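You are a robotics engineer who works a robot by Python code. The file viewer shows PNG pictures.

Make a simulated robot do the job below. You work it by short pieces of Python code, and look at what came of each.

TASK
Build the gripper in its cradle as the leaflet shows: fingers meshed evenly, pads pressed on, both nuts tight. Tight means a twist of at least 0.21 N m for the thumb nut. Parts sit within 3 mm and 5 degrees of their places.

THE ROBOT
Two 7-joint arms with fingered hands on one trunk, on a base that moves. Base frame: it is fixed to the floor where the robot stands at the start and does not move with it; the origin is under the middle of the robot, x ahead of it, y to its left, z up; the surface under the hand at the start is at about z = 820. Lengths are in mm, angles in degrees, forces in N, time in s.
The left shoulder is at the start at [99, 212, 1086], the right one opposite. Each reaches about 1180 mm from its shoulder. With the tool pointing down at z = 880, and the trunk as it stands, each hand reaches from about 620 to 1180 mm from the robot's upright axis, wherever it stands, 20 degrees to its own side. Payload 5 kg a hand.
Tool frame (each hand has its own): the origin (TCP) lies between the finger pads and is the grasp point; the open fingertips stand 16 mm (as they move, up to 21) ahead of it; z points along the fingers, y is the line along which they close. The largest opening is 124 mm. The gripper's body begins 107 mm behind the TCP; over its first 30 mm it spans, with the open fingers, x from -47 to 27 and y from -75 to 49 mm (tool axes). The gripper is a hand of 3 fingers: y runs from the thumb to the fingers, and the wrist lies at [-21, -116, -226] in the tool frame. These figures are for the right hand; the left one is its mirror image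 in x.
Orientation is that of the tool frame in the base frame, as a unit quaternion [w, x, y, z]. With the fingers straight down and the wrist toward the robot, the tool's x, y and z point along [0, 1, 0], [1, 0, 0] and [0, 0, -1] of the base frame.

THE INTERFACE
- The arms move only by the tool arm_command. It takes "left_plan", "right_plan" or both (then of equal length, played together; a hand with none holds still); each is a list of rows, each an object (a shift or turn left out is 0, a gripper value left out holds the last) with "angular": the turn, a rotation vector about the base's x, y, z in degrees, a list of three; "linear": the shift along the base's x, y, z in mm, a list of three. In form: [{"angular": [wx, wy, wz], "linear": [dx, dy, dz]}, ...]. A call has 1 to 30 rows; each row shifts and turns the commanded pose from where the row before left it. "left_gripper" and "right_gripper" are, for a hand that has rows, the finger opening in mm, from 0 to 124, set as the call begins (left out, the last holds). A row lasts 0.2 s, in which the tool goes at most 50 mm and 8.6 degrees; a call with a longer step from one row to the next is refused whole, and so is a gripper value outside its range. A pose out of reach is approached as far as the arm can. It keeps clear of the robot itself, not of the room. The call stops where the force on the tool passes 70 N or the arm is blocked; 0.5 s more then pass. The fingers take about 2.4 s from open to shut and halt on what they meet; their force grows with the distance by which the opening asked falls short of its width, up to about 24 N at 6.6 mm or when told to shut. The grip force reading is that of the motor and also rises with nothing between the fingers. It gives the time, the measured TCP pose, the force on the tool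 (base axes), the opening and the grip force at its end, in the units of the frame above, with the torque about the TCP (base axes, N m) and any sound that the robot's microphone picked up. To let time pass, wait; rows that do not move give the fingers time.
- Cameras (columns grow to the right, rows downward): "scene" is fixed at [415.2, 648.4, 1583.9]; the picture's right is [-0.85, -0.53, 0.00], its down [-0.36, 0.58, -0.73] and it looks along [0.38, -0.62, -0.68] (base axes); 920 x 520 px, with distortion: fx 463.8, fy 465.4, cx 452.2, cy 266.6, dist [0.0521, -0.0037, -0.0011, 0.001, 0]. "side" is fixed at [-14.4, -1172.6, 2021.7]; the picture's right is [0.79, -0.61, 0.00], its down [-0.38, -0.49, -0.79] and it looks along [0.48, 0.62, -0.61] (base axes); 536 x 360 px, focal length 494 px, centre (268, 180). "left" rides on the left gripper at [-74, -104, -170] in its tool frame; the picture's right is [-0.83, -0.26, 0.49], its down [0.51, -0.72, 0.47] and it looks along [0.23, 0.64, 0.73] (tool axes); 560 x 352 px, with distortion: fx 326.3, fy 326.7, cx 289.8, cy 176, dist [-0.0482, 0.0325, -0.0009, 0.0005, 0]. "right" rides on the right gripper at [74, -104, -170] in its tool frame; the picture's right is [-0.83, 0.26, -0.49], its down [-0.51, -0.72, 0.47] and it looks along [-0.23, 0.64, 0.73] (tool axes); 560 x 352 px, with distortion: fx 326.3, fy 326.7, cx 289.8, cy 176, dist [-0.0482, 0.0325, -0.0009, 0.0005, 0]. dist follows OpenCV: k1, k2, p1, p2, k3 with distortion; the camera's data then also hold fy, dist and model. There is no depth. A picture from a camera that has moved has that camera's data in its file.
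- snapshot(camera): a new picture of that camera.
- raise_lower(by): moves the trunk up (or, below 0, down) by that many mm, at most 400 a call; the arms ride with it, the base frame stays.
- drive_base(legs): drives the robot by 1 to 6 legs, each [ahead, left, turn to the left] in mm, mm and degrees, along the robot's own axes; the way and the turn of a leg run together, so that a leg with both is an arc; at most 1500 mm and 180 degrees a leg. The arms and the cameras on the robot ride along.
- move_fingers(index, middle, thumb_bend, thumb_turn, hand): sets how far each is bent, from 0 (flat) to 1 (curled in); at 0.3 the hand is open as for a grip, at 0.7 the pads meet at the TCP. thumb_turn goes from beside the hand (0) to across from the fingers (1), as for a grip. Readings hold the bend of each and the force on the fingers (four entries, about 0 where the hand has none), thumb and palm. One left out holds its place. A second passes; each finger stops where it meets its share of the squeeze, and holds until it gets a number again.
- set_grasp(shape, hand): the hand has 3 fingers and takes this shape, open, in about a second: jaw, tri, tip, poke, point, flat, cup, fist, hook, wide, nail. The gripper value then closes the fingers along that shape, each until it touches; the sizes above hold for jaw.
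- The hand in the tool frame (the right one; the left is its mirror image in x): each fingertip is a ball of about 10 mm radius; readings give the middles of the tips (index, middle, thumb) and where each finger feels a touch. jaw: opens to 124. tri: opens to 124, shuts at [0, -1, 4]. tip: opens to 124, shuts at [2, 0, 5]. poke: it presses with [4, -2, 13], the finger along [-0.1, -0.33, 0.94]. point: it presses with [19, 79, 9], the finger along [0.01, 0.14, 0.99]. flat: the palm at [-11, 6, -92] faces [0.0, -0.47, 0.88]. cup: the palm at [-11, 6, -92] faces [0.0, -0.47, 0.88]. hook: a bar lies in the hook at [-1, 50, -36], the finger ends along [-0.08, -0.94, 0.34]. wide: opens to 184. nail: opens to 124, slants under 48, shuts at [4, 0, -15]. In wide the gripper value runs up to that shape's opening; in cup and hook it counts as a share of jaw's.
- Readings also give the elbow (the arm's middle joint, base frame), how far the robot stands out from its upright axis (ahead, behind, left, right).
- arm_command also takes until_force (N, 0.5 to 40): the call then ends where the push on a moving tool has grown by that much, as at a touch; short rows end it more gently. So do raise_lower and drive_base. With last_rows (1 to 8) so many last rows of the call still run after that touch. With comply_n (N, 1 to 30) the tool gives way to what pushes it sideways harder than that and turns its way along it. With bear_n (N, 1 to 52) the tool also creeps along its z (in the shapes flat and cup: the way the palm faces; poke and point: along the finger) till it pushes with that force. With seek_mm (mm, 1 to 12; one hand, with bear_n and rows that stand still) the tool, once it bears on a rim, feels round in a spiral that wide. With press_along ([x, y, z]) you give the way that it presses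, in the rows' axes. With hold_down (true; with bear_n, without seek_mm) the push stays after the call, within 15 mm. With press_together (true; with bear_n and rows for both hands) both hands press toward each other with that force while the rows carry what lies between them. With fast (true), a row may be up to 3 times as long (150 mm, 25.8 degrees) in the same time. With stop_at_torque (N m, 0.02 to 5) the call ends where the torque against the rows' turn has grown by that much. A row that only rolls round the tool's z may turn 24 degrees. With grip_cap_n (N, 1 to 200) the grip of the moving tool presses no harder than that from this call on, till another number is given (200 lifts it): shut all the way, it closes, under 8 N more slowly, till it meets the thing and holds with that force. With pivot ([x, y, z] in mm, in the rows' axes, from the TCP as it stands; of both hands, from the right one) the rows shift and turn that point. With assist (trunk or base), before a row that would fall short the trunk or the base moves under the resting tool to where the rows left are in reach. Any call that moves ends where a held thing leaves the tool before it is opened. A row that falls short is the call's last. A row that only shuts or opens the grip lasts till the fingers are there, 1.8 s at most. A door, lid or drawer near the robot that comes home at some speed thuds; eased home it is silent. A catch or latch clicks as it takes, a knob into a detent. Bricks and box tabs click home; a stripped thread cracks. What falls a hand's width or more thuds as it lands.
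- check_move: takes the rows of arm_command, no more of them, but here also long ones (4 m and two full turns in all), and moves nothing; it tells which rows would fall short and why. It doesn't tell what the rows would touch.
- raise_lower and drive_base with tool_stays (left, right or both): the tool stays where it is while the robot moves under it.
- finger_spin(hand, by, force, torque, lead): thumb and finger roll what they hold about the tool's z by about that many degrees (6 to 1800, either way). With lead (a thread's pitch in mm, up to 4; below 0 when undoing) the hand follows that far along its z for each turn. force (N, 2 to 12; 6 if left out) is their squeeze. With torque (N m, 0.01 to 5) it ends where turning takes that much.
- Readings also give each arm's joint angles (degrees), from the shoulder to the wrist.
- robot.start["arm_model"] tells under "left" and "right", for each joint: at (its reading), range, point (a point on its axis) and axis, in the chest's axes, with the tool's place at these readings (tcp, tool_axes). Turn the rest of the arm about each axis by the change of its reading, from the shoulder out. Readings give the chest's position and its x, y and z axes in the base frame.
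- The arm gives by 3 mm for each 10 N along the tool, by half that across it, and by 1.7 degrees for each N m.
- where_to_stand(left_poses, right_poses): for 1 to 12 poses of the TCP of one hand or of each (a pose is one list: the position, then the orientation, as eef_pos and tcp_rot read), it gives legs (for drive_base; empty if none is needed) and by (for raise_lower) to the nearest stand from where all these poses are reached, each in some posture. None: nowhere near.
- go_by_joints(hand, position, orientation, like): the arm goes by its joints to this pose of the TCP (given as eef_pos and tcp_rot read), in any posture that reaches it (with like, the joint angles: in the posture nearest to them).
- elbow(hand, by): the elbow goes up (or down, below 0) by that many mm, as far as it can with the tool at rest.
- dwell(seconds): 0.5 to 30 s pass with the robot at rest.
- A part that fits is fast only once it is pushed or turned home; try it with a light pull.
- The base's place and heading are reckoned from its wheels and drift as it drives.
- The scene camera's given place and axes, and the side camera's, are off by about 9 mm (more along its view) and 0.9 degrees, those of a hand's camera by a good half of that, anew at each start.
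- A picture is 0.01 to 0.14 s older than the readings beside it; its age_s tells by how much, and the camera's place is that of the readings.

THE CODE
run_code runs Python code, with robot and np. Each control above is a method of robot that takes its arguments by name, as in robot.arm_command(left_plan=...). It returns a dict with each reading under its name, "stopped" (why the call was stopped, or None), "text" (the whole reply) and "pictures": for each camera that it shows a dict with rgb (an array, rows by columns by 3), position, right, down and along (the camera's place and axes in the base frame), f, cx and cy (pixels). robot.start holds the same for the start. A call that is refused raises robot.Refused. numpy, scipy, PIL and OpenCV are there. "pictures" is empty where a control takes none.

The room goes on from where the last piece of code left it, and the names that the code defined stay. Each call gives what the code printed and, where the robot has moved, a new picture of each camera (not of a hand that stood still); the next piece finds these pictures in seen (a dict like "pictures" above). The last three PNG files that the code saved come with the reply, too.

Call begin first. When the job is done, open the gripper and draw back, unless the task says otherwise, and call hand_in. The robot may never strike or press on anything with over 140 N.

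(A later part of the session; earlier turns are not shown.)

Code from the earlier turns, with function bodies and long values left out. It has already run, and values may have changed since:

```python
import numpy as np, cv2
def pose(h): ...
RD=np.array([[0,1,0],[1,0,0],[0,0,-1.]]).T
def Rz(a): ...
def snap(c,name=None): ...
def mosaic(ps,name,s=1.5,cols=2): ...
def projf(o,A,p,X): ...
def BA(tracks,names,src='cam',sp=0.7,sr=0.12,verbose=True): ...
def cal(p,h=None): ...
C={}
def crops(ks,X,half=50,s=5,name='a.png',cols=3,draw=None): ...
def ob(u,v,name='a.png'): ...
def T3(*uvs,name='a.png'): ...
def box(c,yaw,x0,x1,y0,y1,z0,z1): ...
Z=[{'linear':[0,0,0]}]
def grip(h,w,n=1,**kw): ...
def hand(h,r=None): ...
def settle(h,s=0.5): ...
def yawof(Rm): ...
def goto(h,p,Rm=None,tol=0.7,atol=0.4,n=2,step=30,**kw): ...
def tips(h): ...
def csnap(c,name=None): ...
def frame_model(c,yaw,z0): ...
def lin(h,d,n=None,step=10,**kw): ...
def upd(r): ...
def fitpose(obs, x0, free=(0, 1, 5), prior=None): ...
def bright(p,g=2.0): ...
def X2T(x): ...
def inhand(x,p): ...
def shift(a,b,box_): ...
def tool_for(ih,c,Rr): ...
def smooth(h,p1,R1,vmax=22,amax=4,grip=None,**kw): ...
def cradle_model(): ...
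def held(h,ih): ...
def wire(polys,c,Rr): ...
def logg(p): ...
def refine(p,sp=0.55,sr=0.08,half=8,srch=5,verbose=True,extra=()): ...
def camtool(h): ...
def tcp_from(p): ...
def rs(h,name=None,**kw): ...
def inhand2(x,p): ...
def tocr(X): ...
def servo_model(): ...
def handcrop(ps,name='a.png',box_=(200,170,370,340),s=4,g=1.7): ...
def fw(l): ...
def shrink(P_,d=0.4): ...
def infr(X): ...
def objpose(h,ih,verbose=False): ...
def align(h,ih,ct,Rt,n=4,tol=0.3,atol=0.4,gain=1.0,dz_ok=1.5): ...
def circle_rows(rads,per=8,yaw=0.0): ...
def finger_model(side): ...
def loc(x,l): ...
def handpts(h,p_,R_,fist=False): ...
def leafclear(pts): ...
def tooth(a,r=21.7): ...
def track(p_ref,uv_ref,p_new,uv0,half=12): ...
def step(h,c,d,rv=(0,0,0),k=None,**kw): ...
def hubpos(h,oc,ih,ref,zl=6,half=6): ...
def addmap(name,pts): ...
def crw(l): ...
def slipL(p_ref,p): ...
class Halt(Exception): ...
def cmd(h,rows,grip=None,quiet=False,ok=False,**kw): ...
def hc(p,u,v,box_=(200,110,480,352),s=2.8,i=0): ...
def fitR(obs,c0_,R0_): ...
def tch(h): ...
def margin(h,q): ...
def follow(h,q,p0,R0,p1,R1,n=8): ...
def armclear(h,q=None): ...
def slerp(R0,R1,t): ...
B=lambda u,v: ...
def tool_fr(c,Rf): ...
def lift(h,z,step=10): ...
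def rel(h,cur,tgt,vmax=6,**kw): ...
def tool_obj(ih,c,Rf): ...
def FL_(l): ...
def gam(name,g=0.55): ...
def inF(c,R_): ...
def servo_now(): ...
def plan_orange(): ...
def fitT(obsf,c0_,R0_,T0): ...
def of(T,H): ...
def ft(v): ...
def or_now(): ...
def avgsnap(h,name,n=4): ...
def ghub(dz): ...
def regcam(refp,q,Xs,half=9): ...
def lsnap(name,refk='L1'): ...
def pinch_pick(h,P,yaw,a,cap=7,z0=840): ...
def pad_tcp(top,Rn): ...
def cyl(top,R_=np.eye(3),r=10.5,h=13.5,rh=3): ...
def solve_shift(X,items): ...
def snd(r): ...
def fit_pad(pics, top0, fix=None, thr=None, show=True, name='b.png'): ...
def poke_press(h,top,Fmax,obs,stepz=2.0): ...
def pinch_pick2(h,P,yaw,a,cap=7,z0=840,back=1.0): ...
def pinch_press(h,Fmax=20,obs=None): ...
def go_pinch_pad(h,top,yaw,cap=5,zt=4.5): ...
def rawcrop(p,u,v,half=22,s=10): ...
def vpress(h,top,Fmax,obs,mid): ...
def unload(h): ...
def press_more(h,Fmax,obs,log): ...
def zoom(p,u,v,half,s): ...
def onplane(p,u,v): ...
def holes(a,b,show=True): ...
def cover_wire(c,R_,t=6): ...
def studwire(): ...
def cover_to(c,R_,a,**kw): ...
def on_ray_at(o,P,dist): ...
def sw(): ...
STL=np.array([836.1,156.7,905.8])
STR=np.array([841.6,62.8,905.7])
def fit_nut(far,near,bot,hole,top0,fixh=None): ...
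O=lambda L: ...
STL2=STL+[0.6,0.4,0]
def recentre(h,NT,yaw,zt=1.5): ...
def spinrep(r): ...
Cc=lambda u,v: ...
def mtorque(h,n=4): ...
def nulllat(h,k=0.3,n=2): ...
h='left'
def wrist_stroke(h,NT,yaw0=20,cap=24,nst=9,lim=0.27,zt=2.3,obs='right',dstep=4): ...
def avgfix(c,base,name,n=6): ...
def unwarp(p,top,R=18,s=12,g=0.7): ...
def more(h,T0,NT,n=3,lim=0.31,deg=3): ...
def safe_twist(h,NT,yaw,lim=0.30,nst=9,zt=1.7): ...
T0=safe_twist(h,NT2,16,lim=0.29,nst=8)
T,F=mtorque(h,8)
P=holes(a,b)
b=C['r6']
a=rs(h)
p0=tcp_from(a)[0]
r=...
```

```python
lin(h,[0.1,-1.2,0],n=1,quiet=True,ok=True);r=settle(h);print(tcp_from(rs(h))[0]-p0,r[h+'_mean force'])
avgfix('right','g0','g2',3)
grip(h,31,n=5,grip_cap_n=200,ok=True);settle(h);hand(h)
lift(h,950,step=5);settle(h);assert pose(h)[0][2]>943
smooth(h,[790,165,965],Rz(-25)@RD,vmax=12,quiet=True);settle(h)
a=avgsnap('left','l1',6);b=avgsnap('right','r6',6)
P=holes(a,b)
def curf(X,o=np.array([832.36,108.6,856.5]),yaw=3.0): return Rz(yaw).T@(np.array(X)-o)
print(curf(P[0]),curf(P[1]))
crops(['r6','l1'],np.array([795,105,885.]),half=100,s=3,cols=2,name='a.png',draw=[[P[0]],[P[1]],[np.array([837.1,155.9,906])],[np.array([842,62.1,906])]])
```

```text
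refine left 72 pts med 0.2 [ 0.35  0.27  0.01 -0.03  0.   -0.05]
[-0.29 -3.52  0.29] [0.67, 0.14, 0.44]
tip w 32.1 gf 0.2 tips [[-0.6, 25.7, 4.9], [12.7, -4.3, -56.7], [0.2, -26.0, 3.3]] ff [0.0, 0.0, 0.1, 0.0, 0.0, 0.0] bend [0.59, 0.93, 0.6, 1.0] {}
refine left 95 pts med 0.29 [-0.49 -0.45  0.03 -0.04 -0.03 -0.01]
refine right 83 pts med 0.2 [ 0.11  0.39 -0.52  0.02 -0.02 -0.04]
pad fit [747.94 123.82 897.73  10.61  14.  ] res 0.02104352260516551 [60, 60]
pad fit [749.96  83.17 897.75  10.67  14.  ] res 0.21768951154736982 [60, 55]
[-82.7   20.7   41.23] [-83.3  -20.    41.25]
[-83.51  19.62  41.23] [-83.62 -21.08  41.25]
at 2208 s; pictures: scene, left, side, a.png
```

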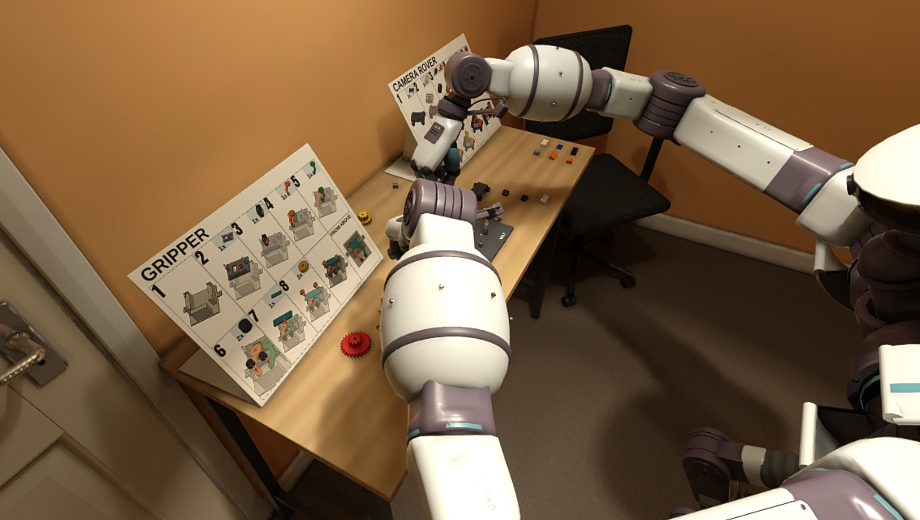

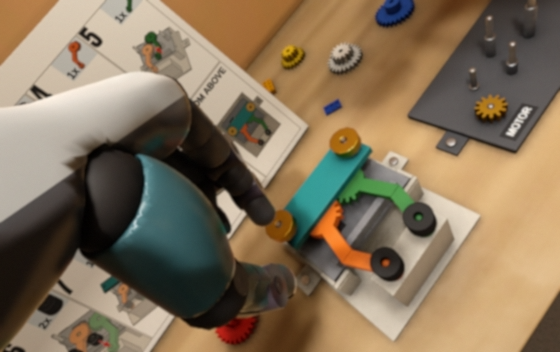

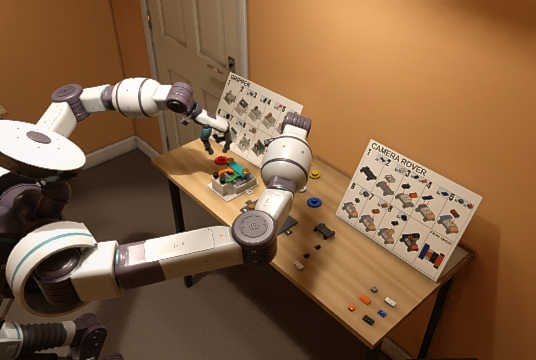

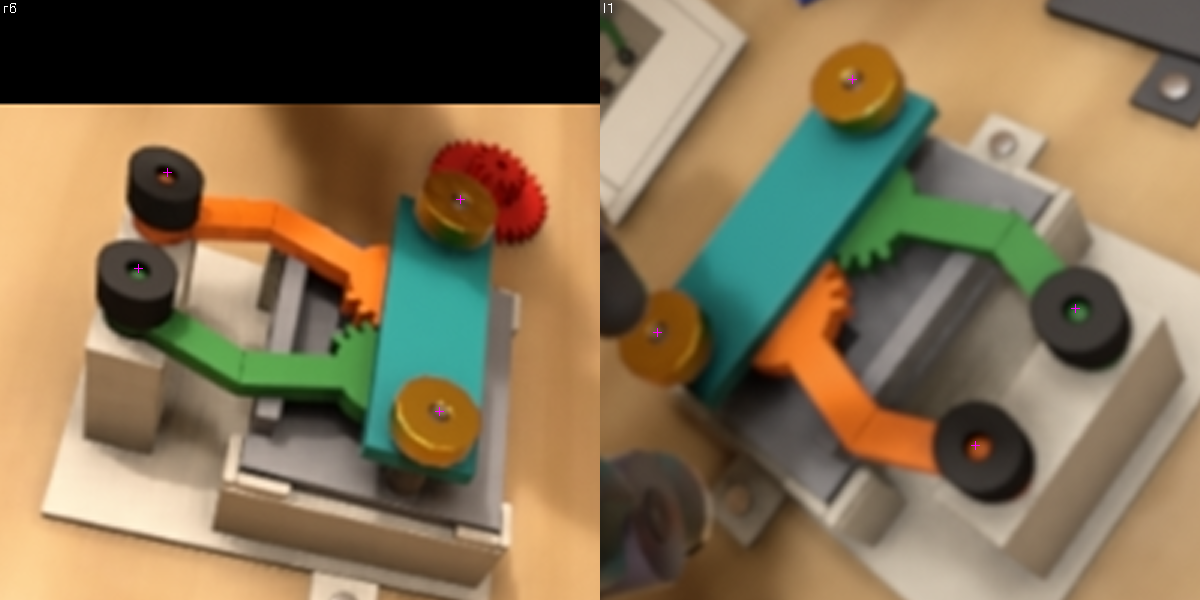

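```python
mosaic([unwarp(C[k],np.array([837.1,155.9,905.3])) for k in ['ra','r2','r6']],'b.png',1,3)
st=robot.start
for hh in('left','right'): print(hh,st[hh+'_eef_pos'],st[hh+'_tcp_rot'],pose(hh)[0])
lift('left',1030,step=12);lift('right',1030,step=12);settle('left')
assert pose('left')[0][2]>1020 and pose('right')[0][2]>1020
smooth('left',[700,400,1040],Rz(0)@RD,vmax=18,quiet=True);settle('left')
smooth('right',[760,-300,1040],Rz(20)@RD,vmax=18,quiet=True);settle('right')
for hh in('left','right'): upd(robot.set_grasp(shape='jaw',hand=hh))
s1=snap('scene');s2=snap('side')
from PIL import Image
A=np.concatenate([st['pictures']['scene']['rgb'][90:440,110:620],s1['rgb'][90:440,110:620]],0)
Image.fromarray(A).resize((1020,1400),Image.BICUBIC).save('a.png')
A=np.concatenate([st['pictures']['side']['rgb'][60:350,140:500],s2['rgb'][60:350,140:500]],1)
Image.fromarray(A).resize((1440,580),Image.BICUBIC).save('c.png')
```

```text
left [637.2, 273.1, 1035.8] [0.0, 0.708, 0.707, 0.001] [789.1 163.4 963.8]
right [673.5, -438.7, 1152.5] [0.0, 0.707, 0.707, 0.0] [889.6 -77.4 959.8]
at 2224 s; pictures: scene, right, left, side, b.png, a.png, c.png
```

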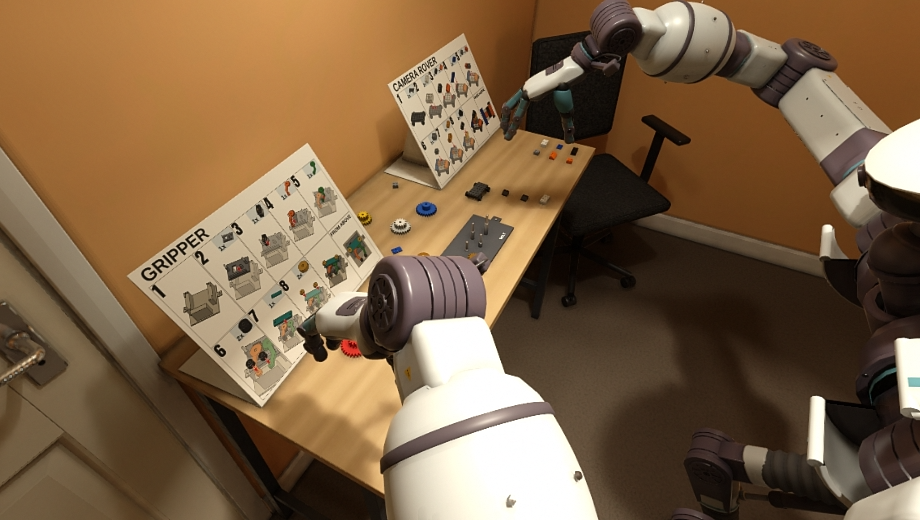

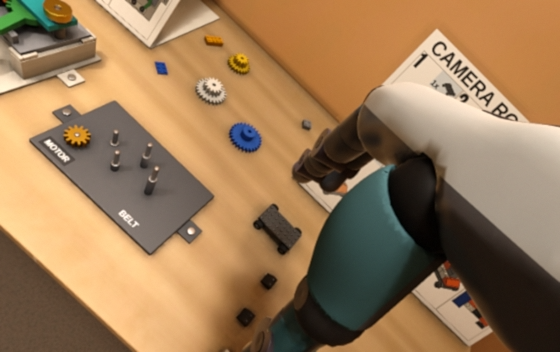

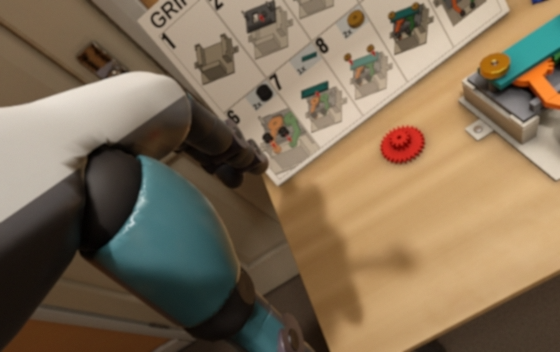

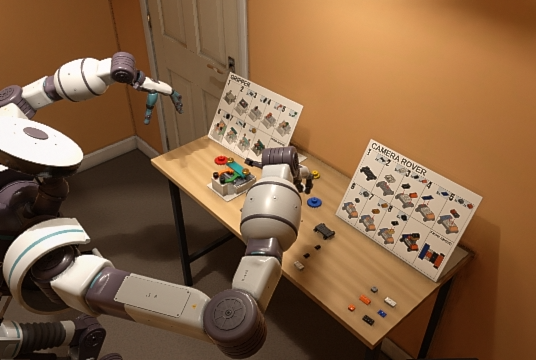

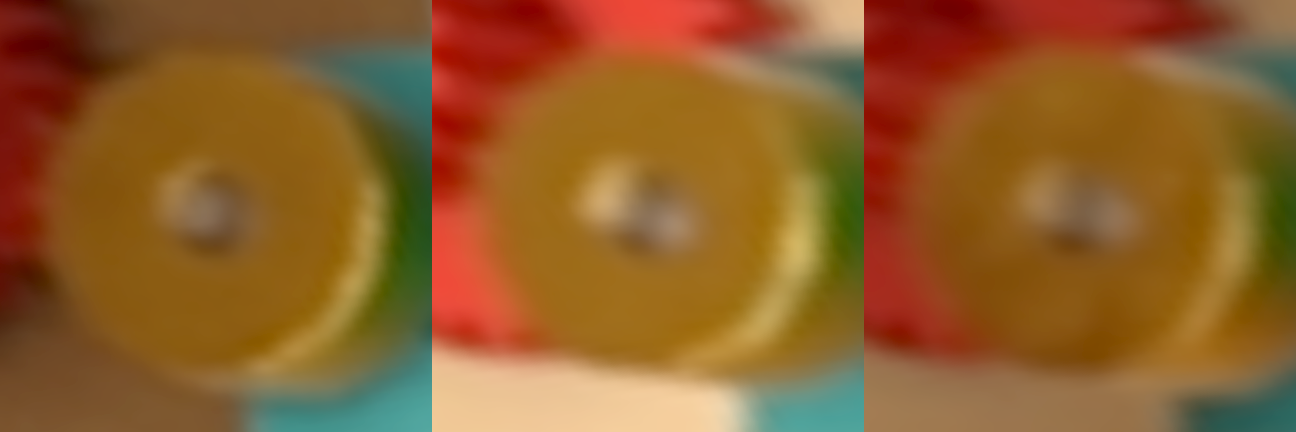

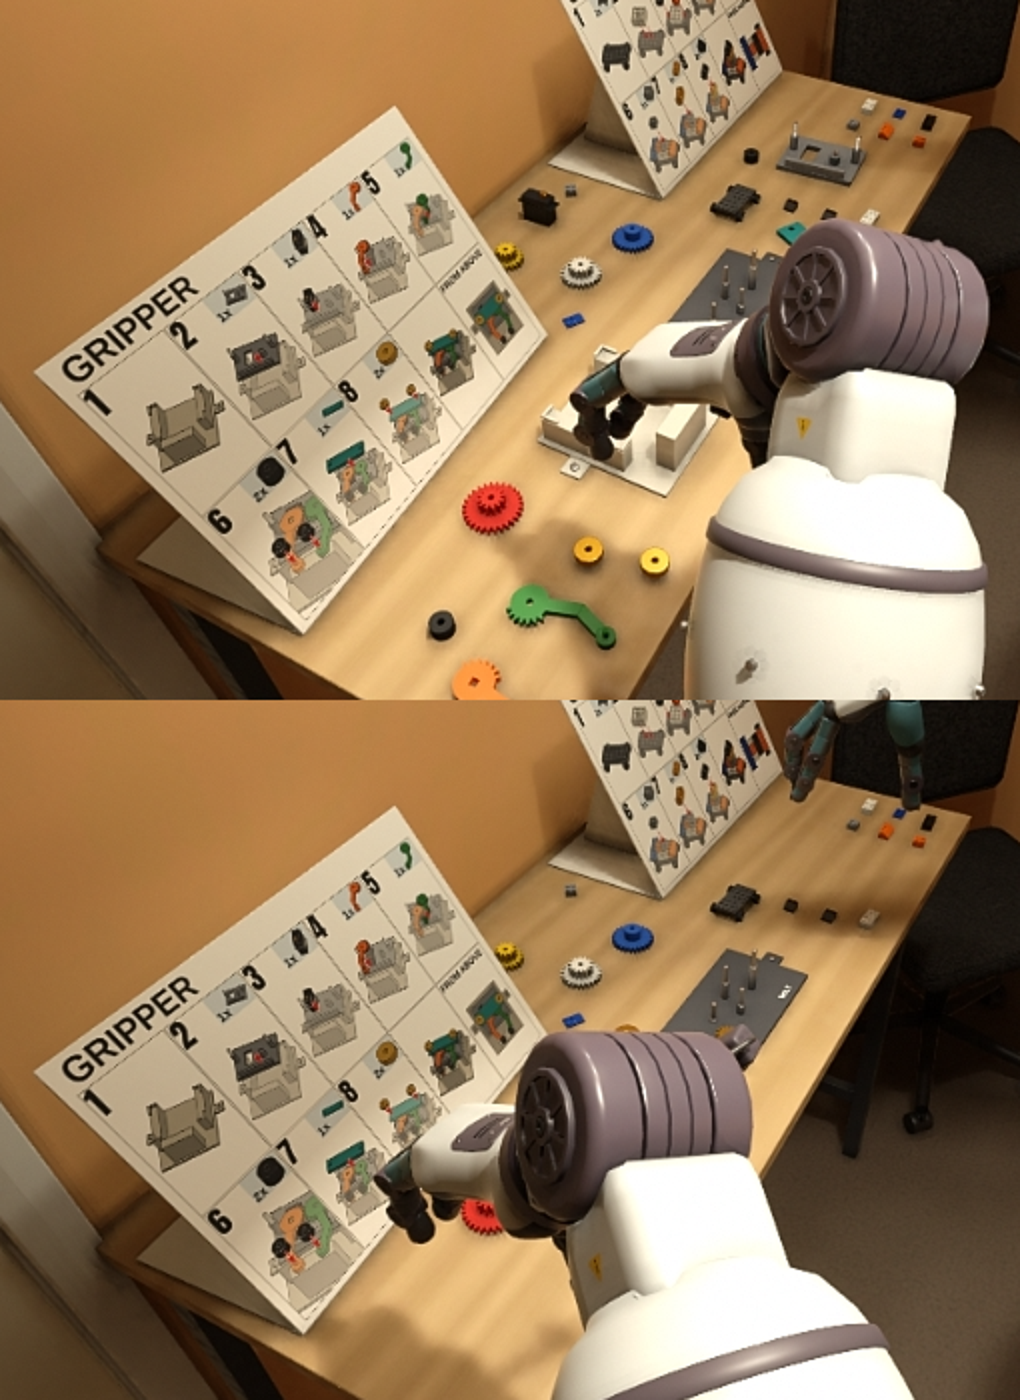

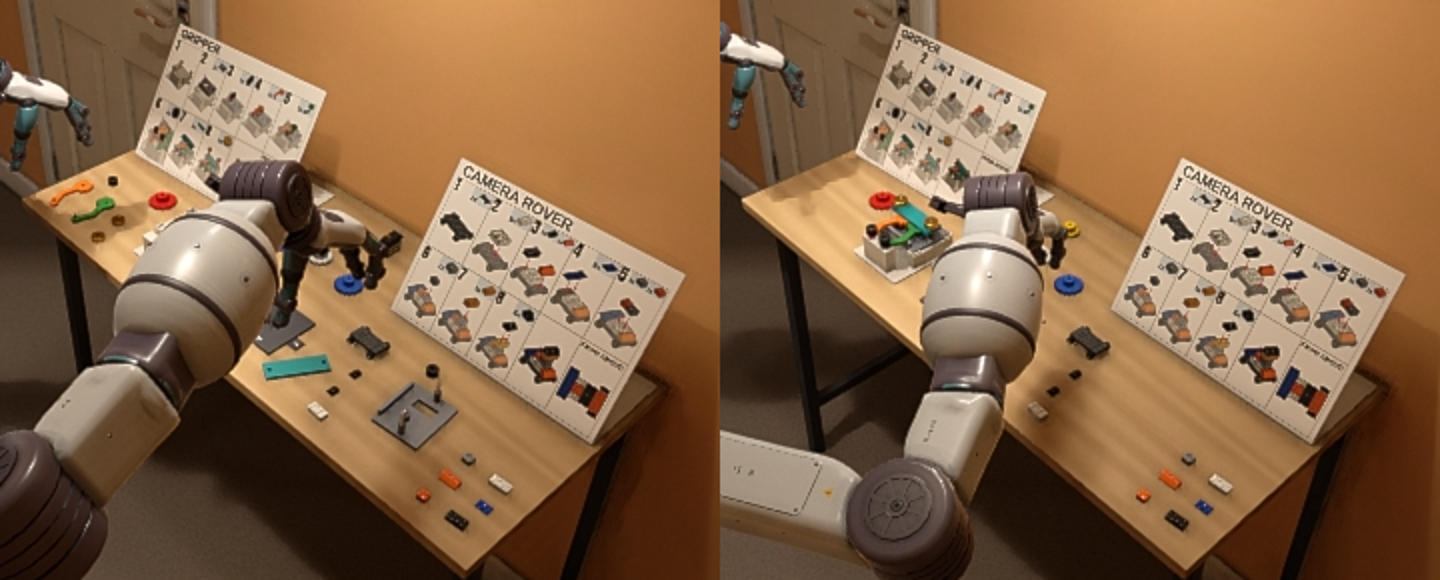

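```python
smooth('left',[720,250,1030],Rz(-10)@RD,vmax=15,quiet=True)
r=settle('left',3.0);hand('left');hand('right');print(r['left_mean force'] if 'left_mean force' in r else '',r['right_force'])
a=avgsnap('left','fin',6);b=avgsnap('right','finr',6);s_=csnap('side','fs')
crops(['fin'],np.array([800,105,880.]),half=85,s=5,cols=1,name='a.png',draw=[[P[0]],[P[1]],[np.array([837.1,155.9,906])],[np.array([842,62.1,906])]])
crops(['fs'],np.array([800,105,870.]),half=40,s=9,cols=1,name='b.png')
```

```text
jaw w 123.0 gf 0.1 tips [[-7.5, 69.2, 5.5], [15.0, 71.5, 5.4], [-1.2, -73.1, 1.7]] ff [0.0, 0.0, 0.0, 0.0, 0.0, 0.1] bend [0.31, 0.3, 0.3, 0.97] {}
jaw w 117.2 gf 0.1 tips [[9.4, 69.5, 5.0], [-15.1, 72.1, 5.4], [0.3, -72.1, 1.9]] ff [0.1, 0.1, 0.0, 0.1, 0.0, 0.0] bend [0.31, 0.3, 0.34, 0.97] {}
[-0.05, 0.0, -0.1] [0.4, -0.2, 0.8]
refine left 90 pts med 0.32 [-0.5   0.19 -0.09  0.1   0.03 -0.02]
refine right 35 pts med 0.35 [-0.16 -0.71  0.34 -0.03 -0.02 -0.04]
at 2235 s; pictures: scene, left, side, a.png, b.png
```

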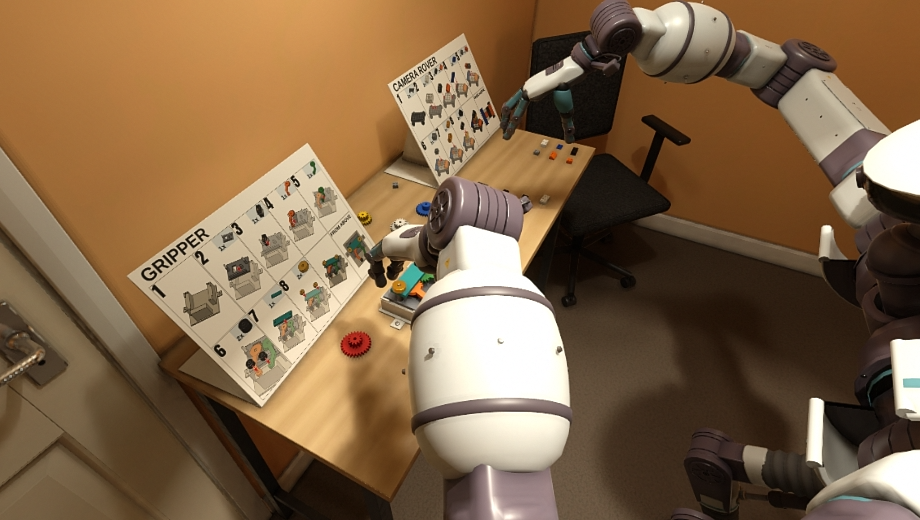

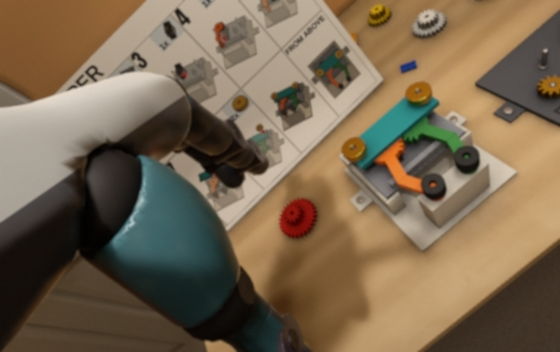

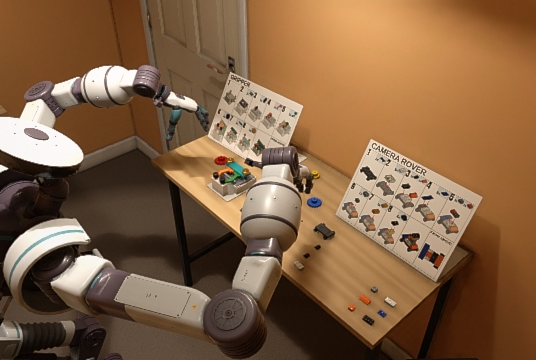

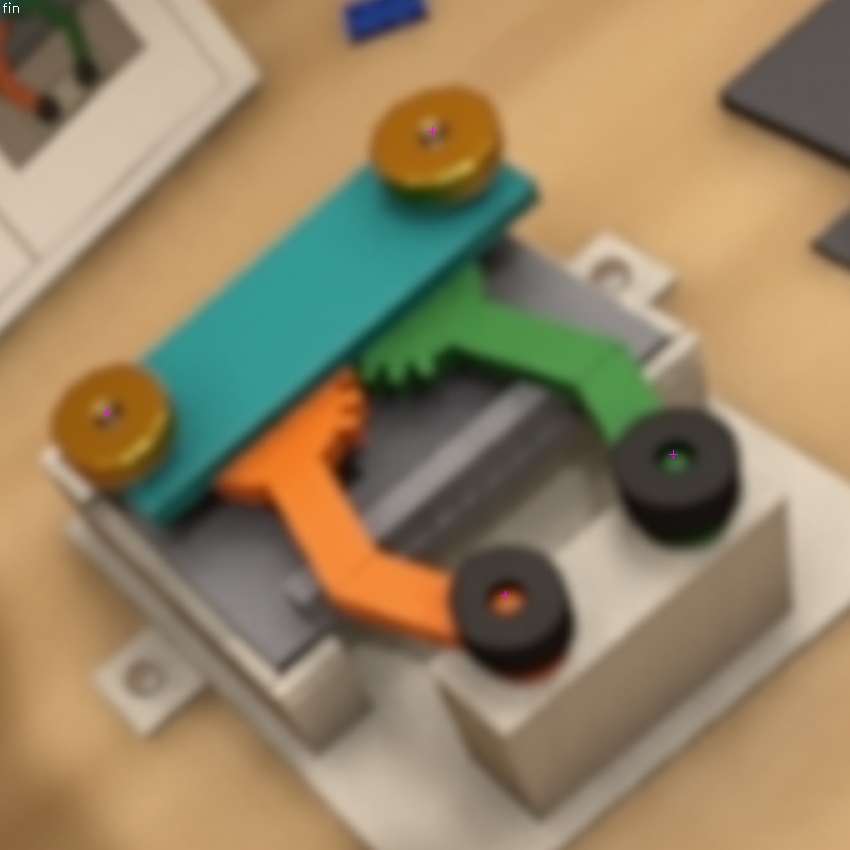

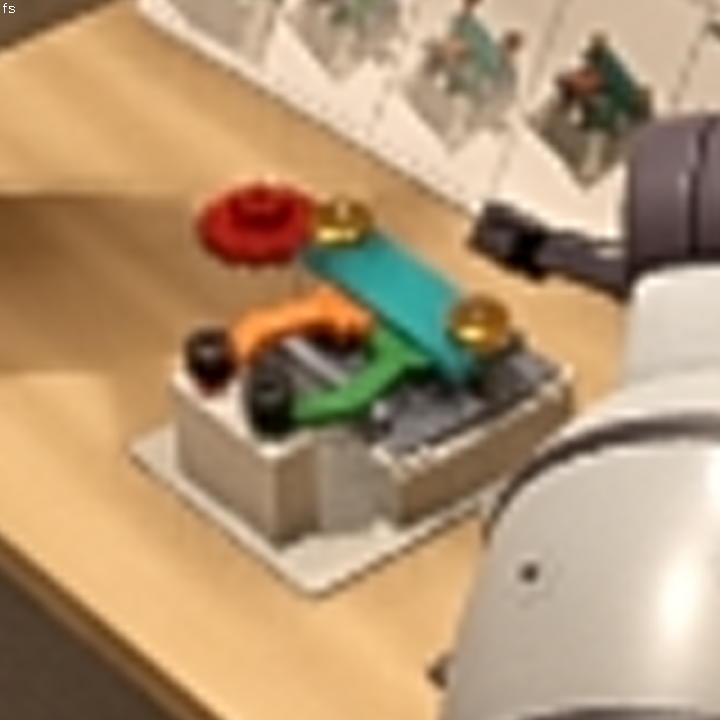

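```python
smooth('left',[640,330,1060],RD,vmax=18,quiet=True);r=settle('left',1.0)
print(pose('left')[0],pose('right')[0],r['left_force'],r['right_force'])
```

```text
[ 640.8  330.4 1059.8] [ 761.4 -302.3 1040.5] [-0.7, 0.2, 0.3] [0.3, 0.3, -1.4]
at 2241 s; pictures: scene, left, side
```

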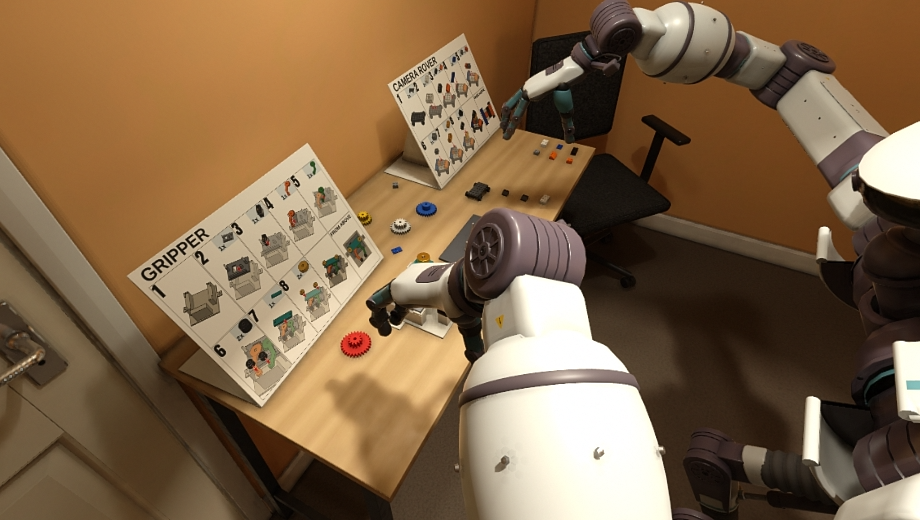

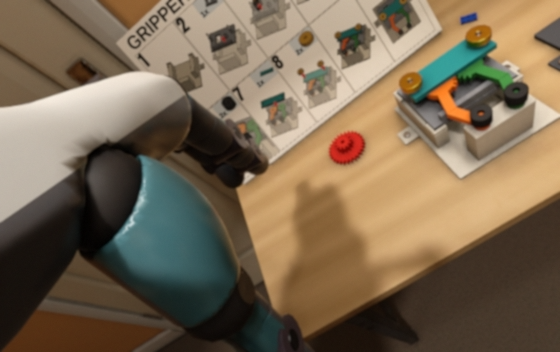

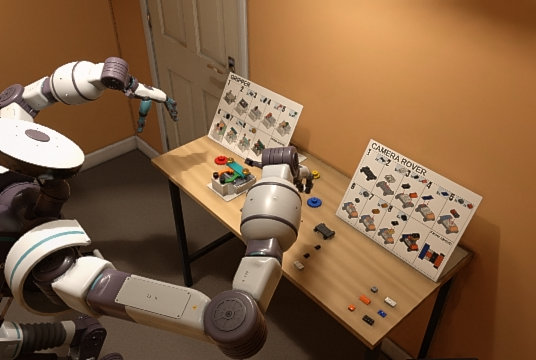

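Request:
hand_in()

```text
Handed in.
```

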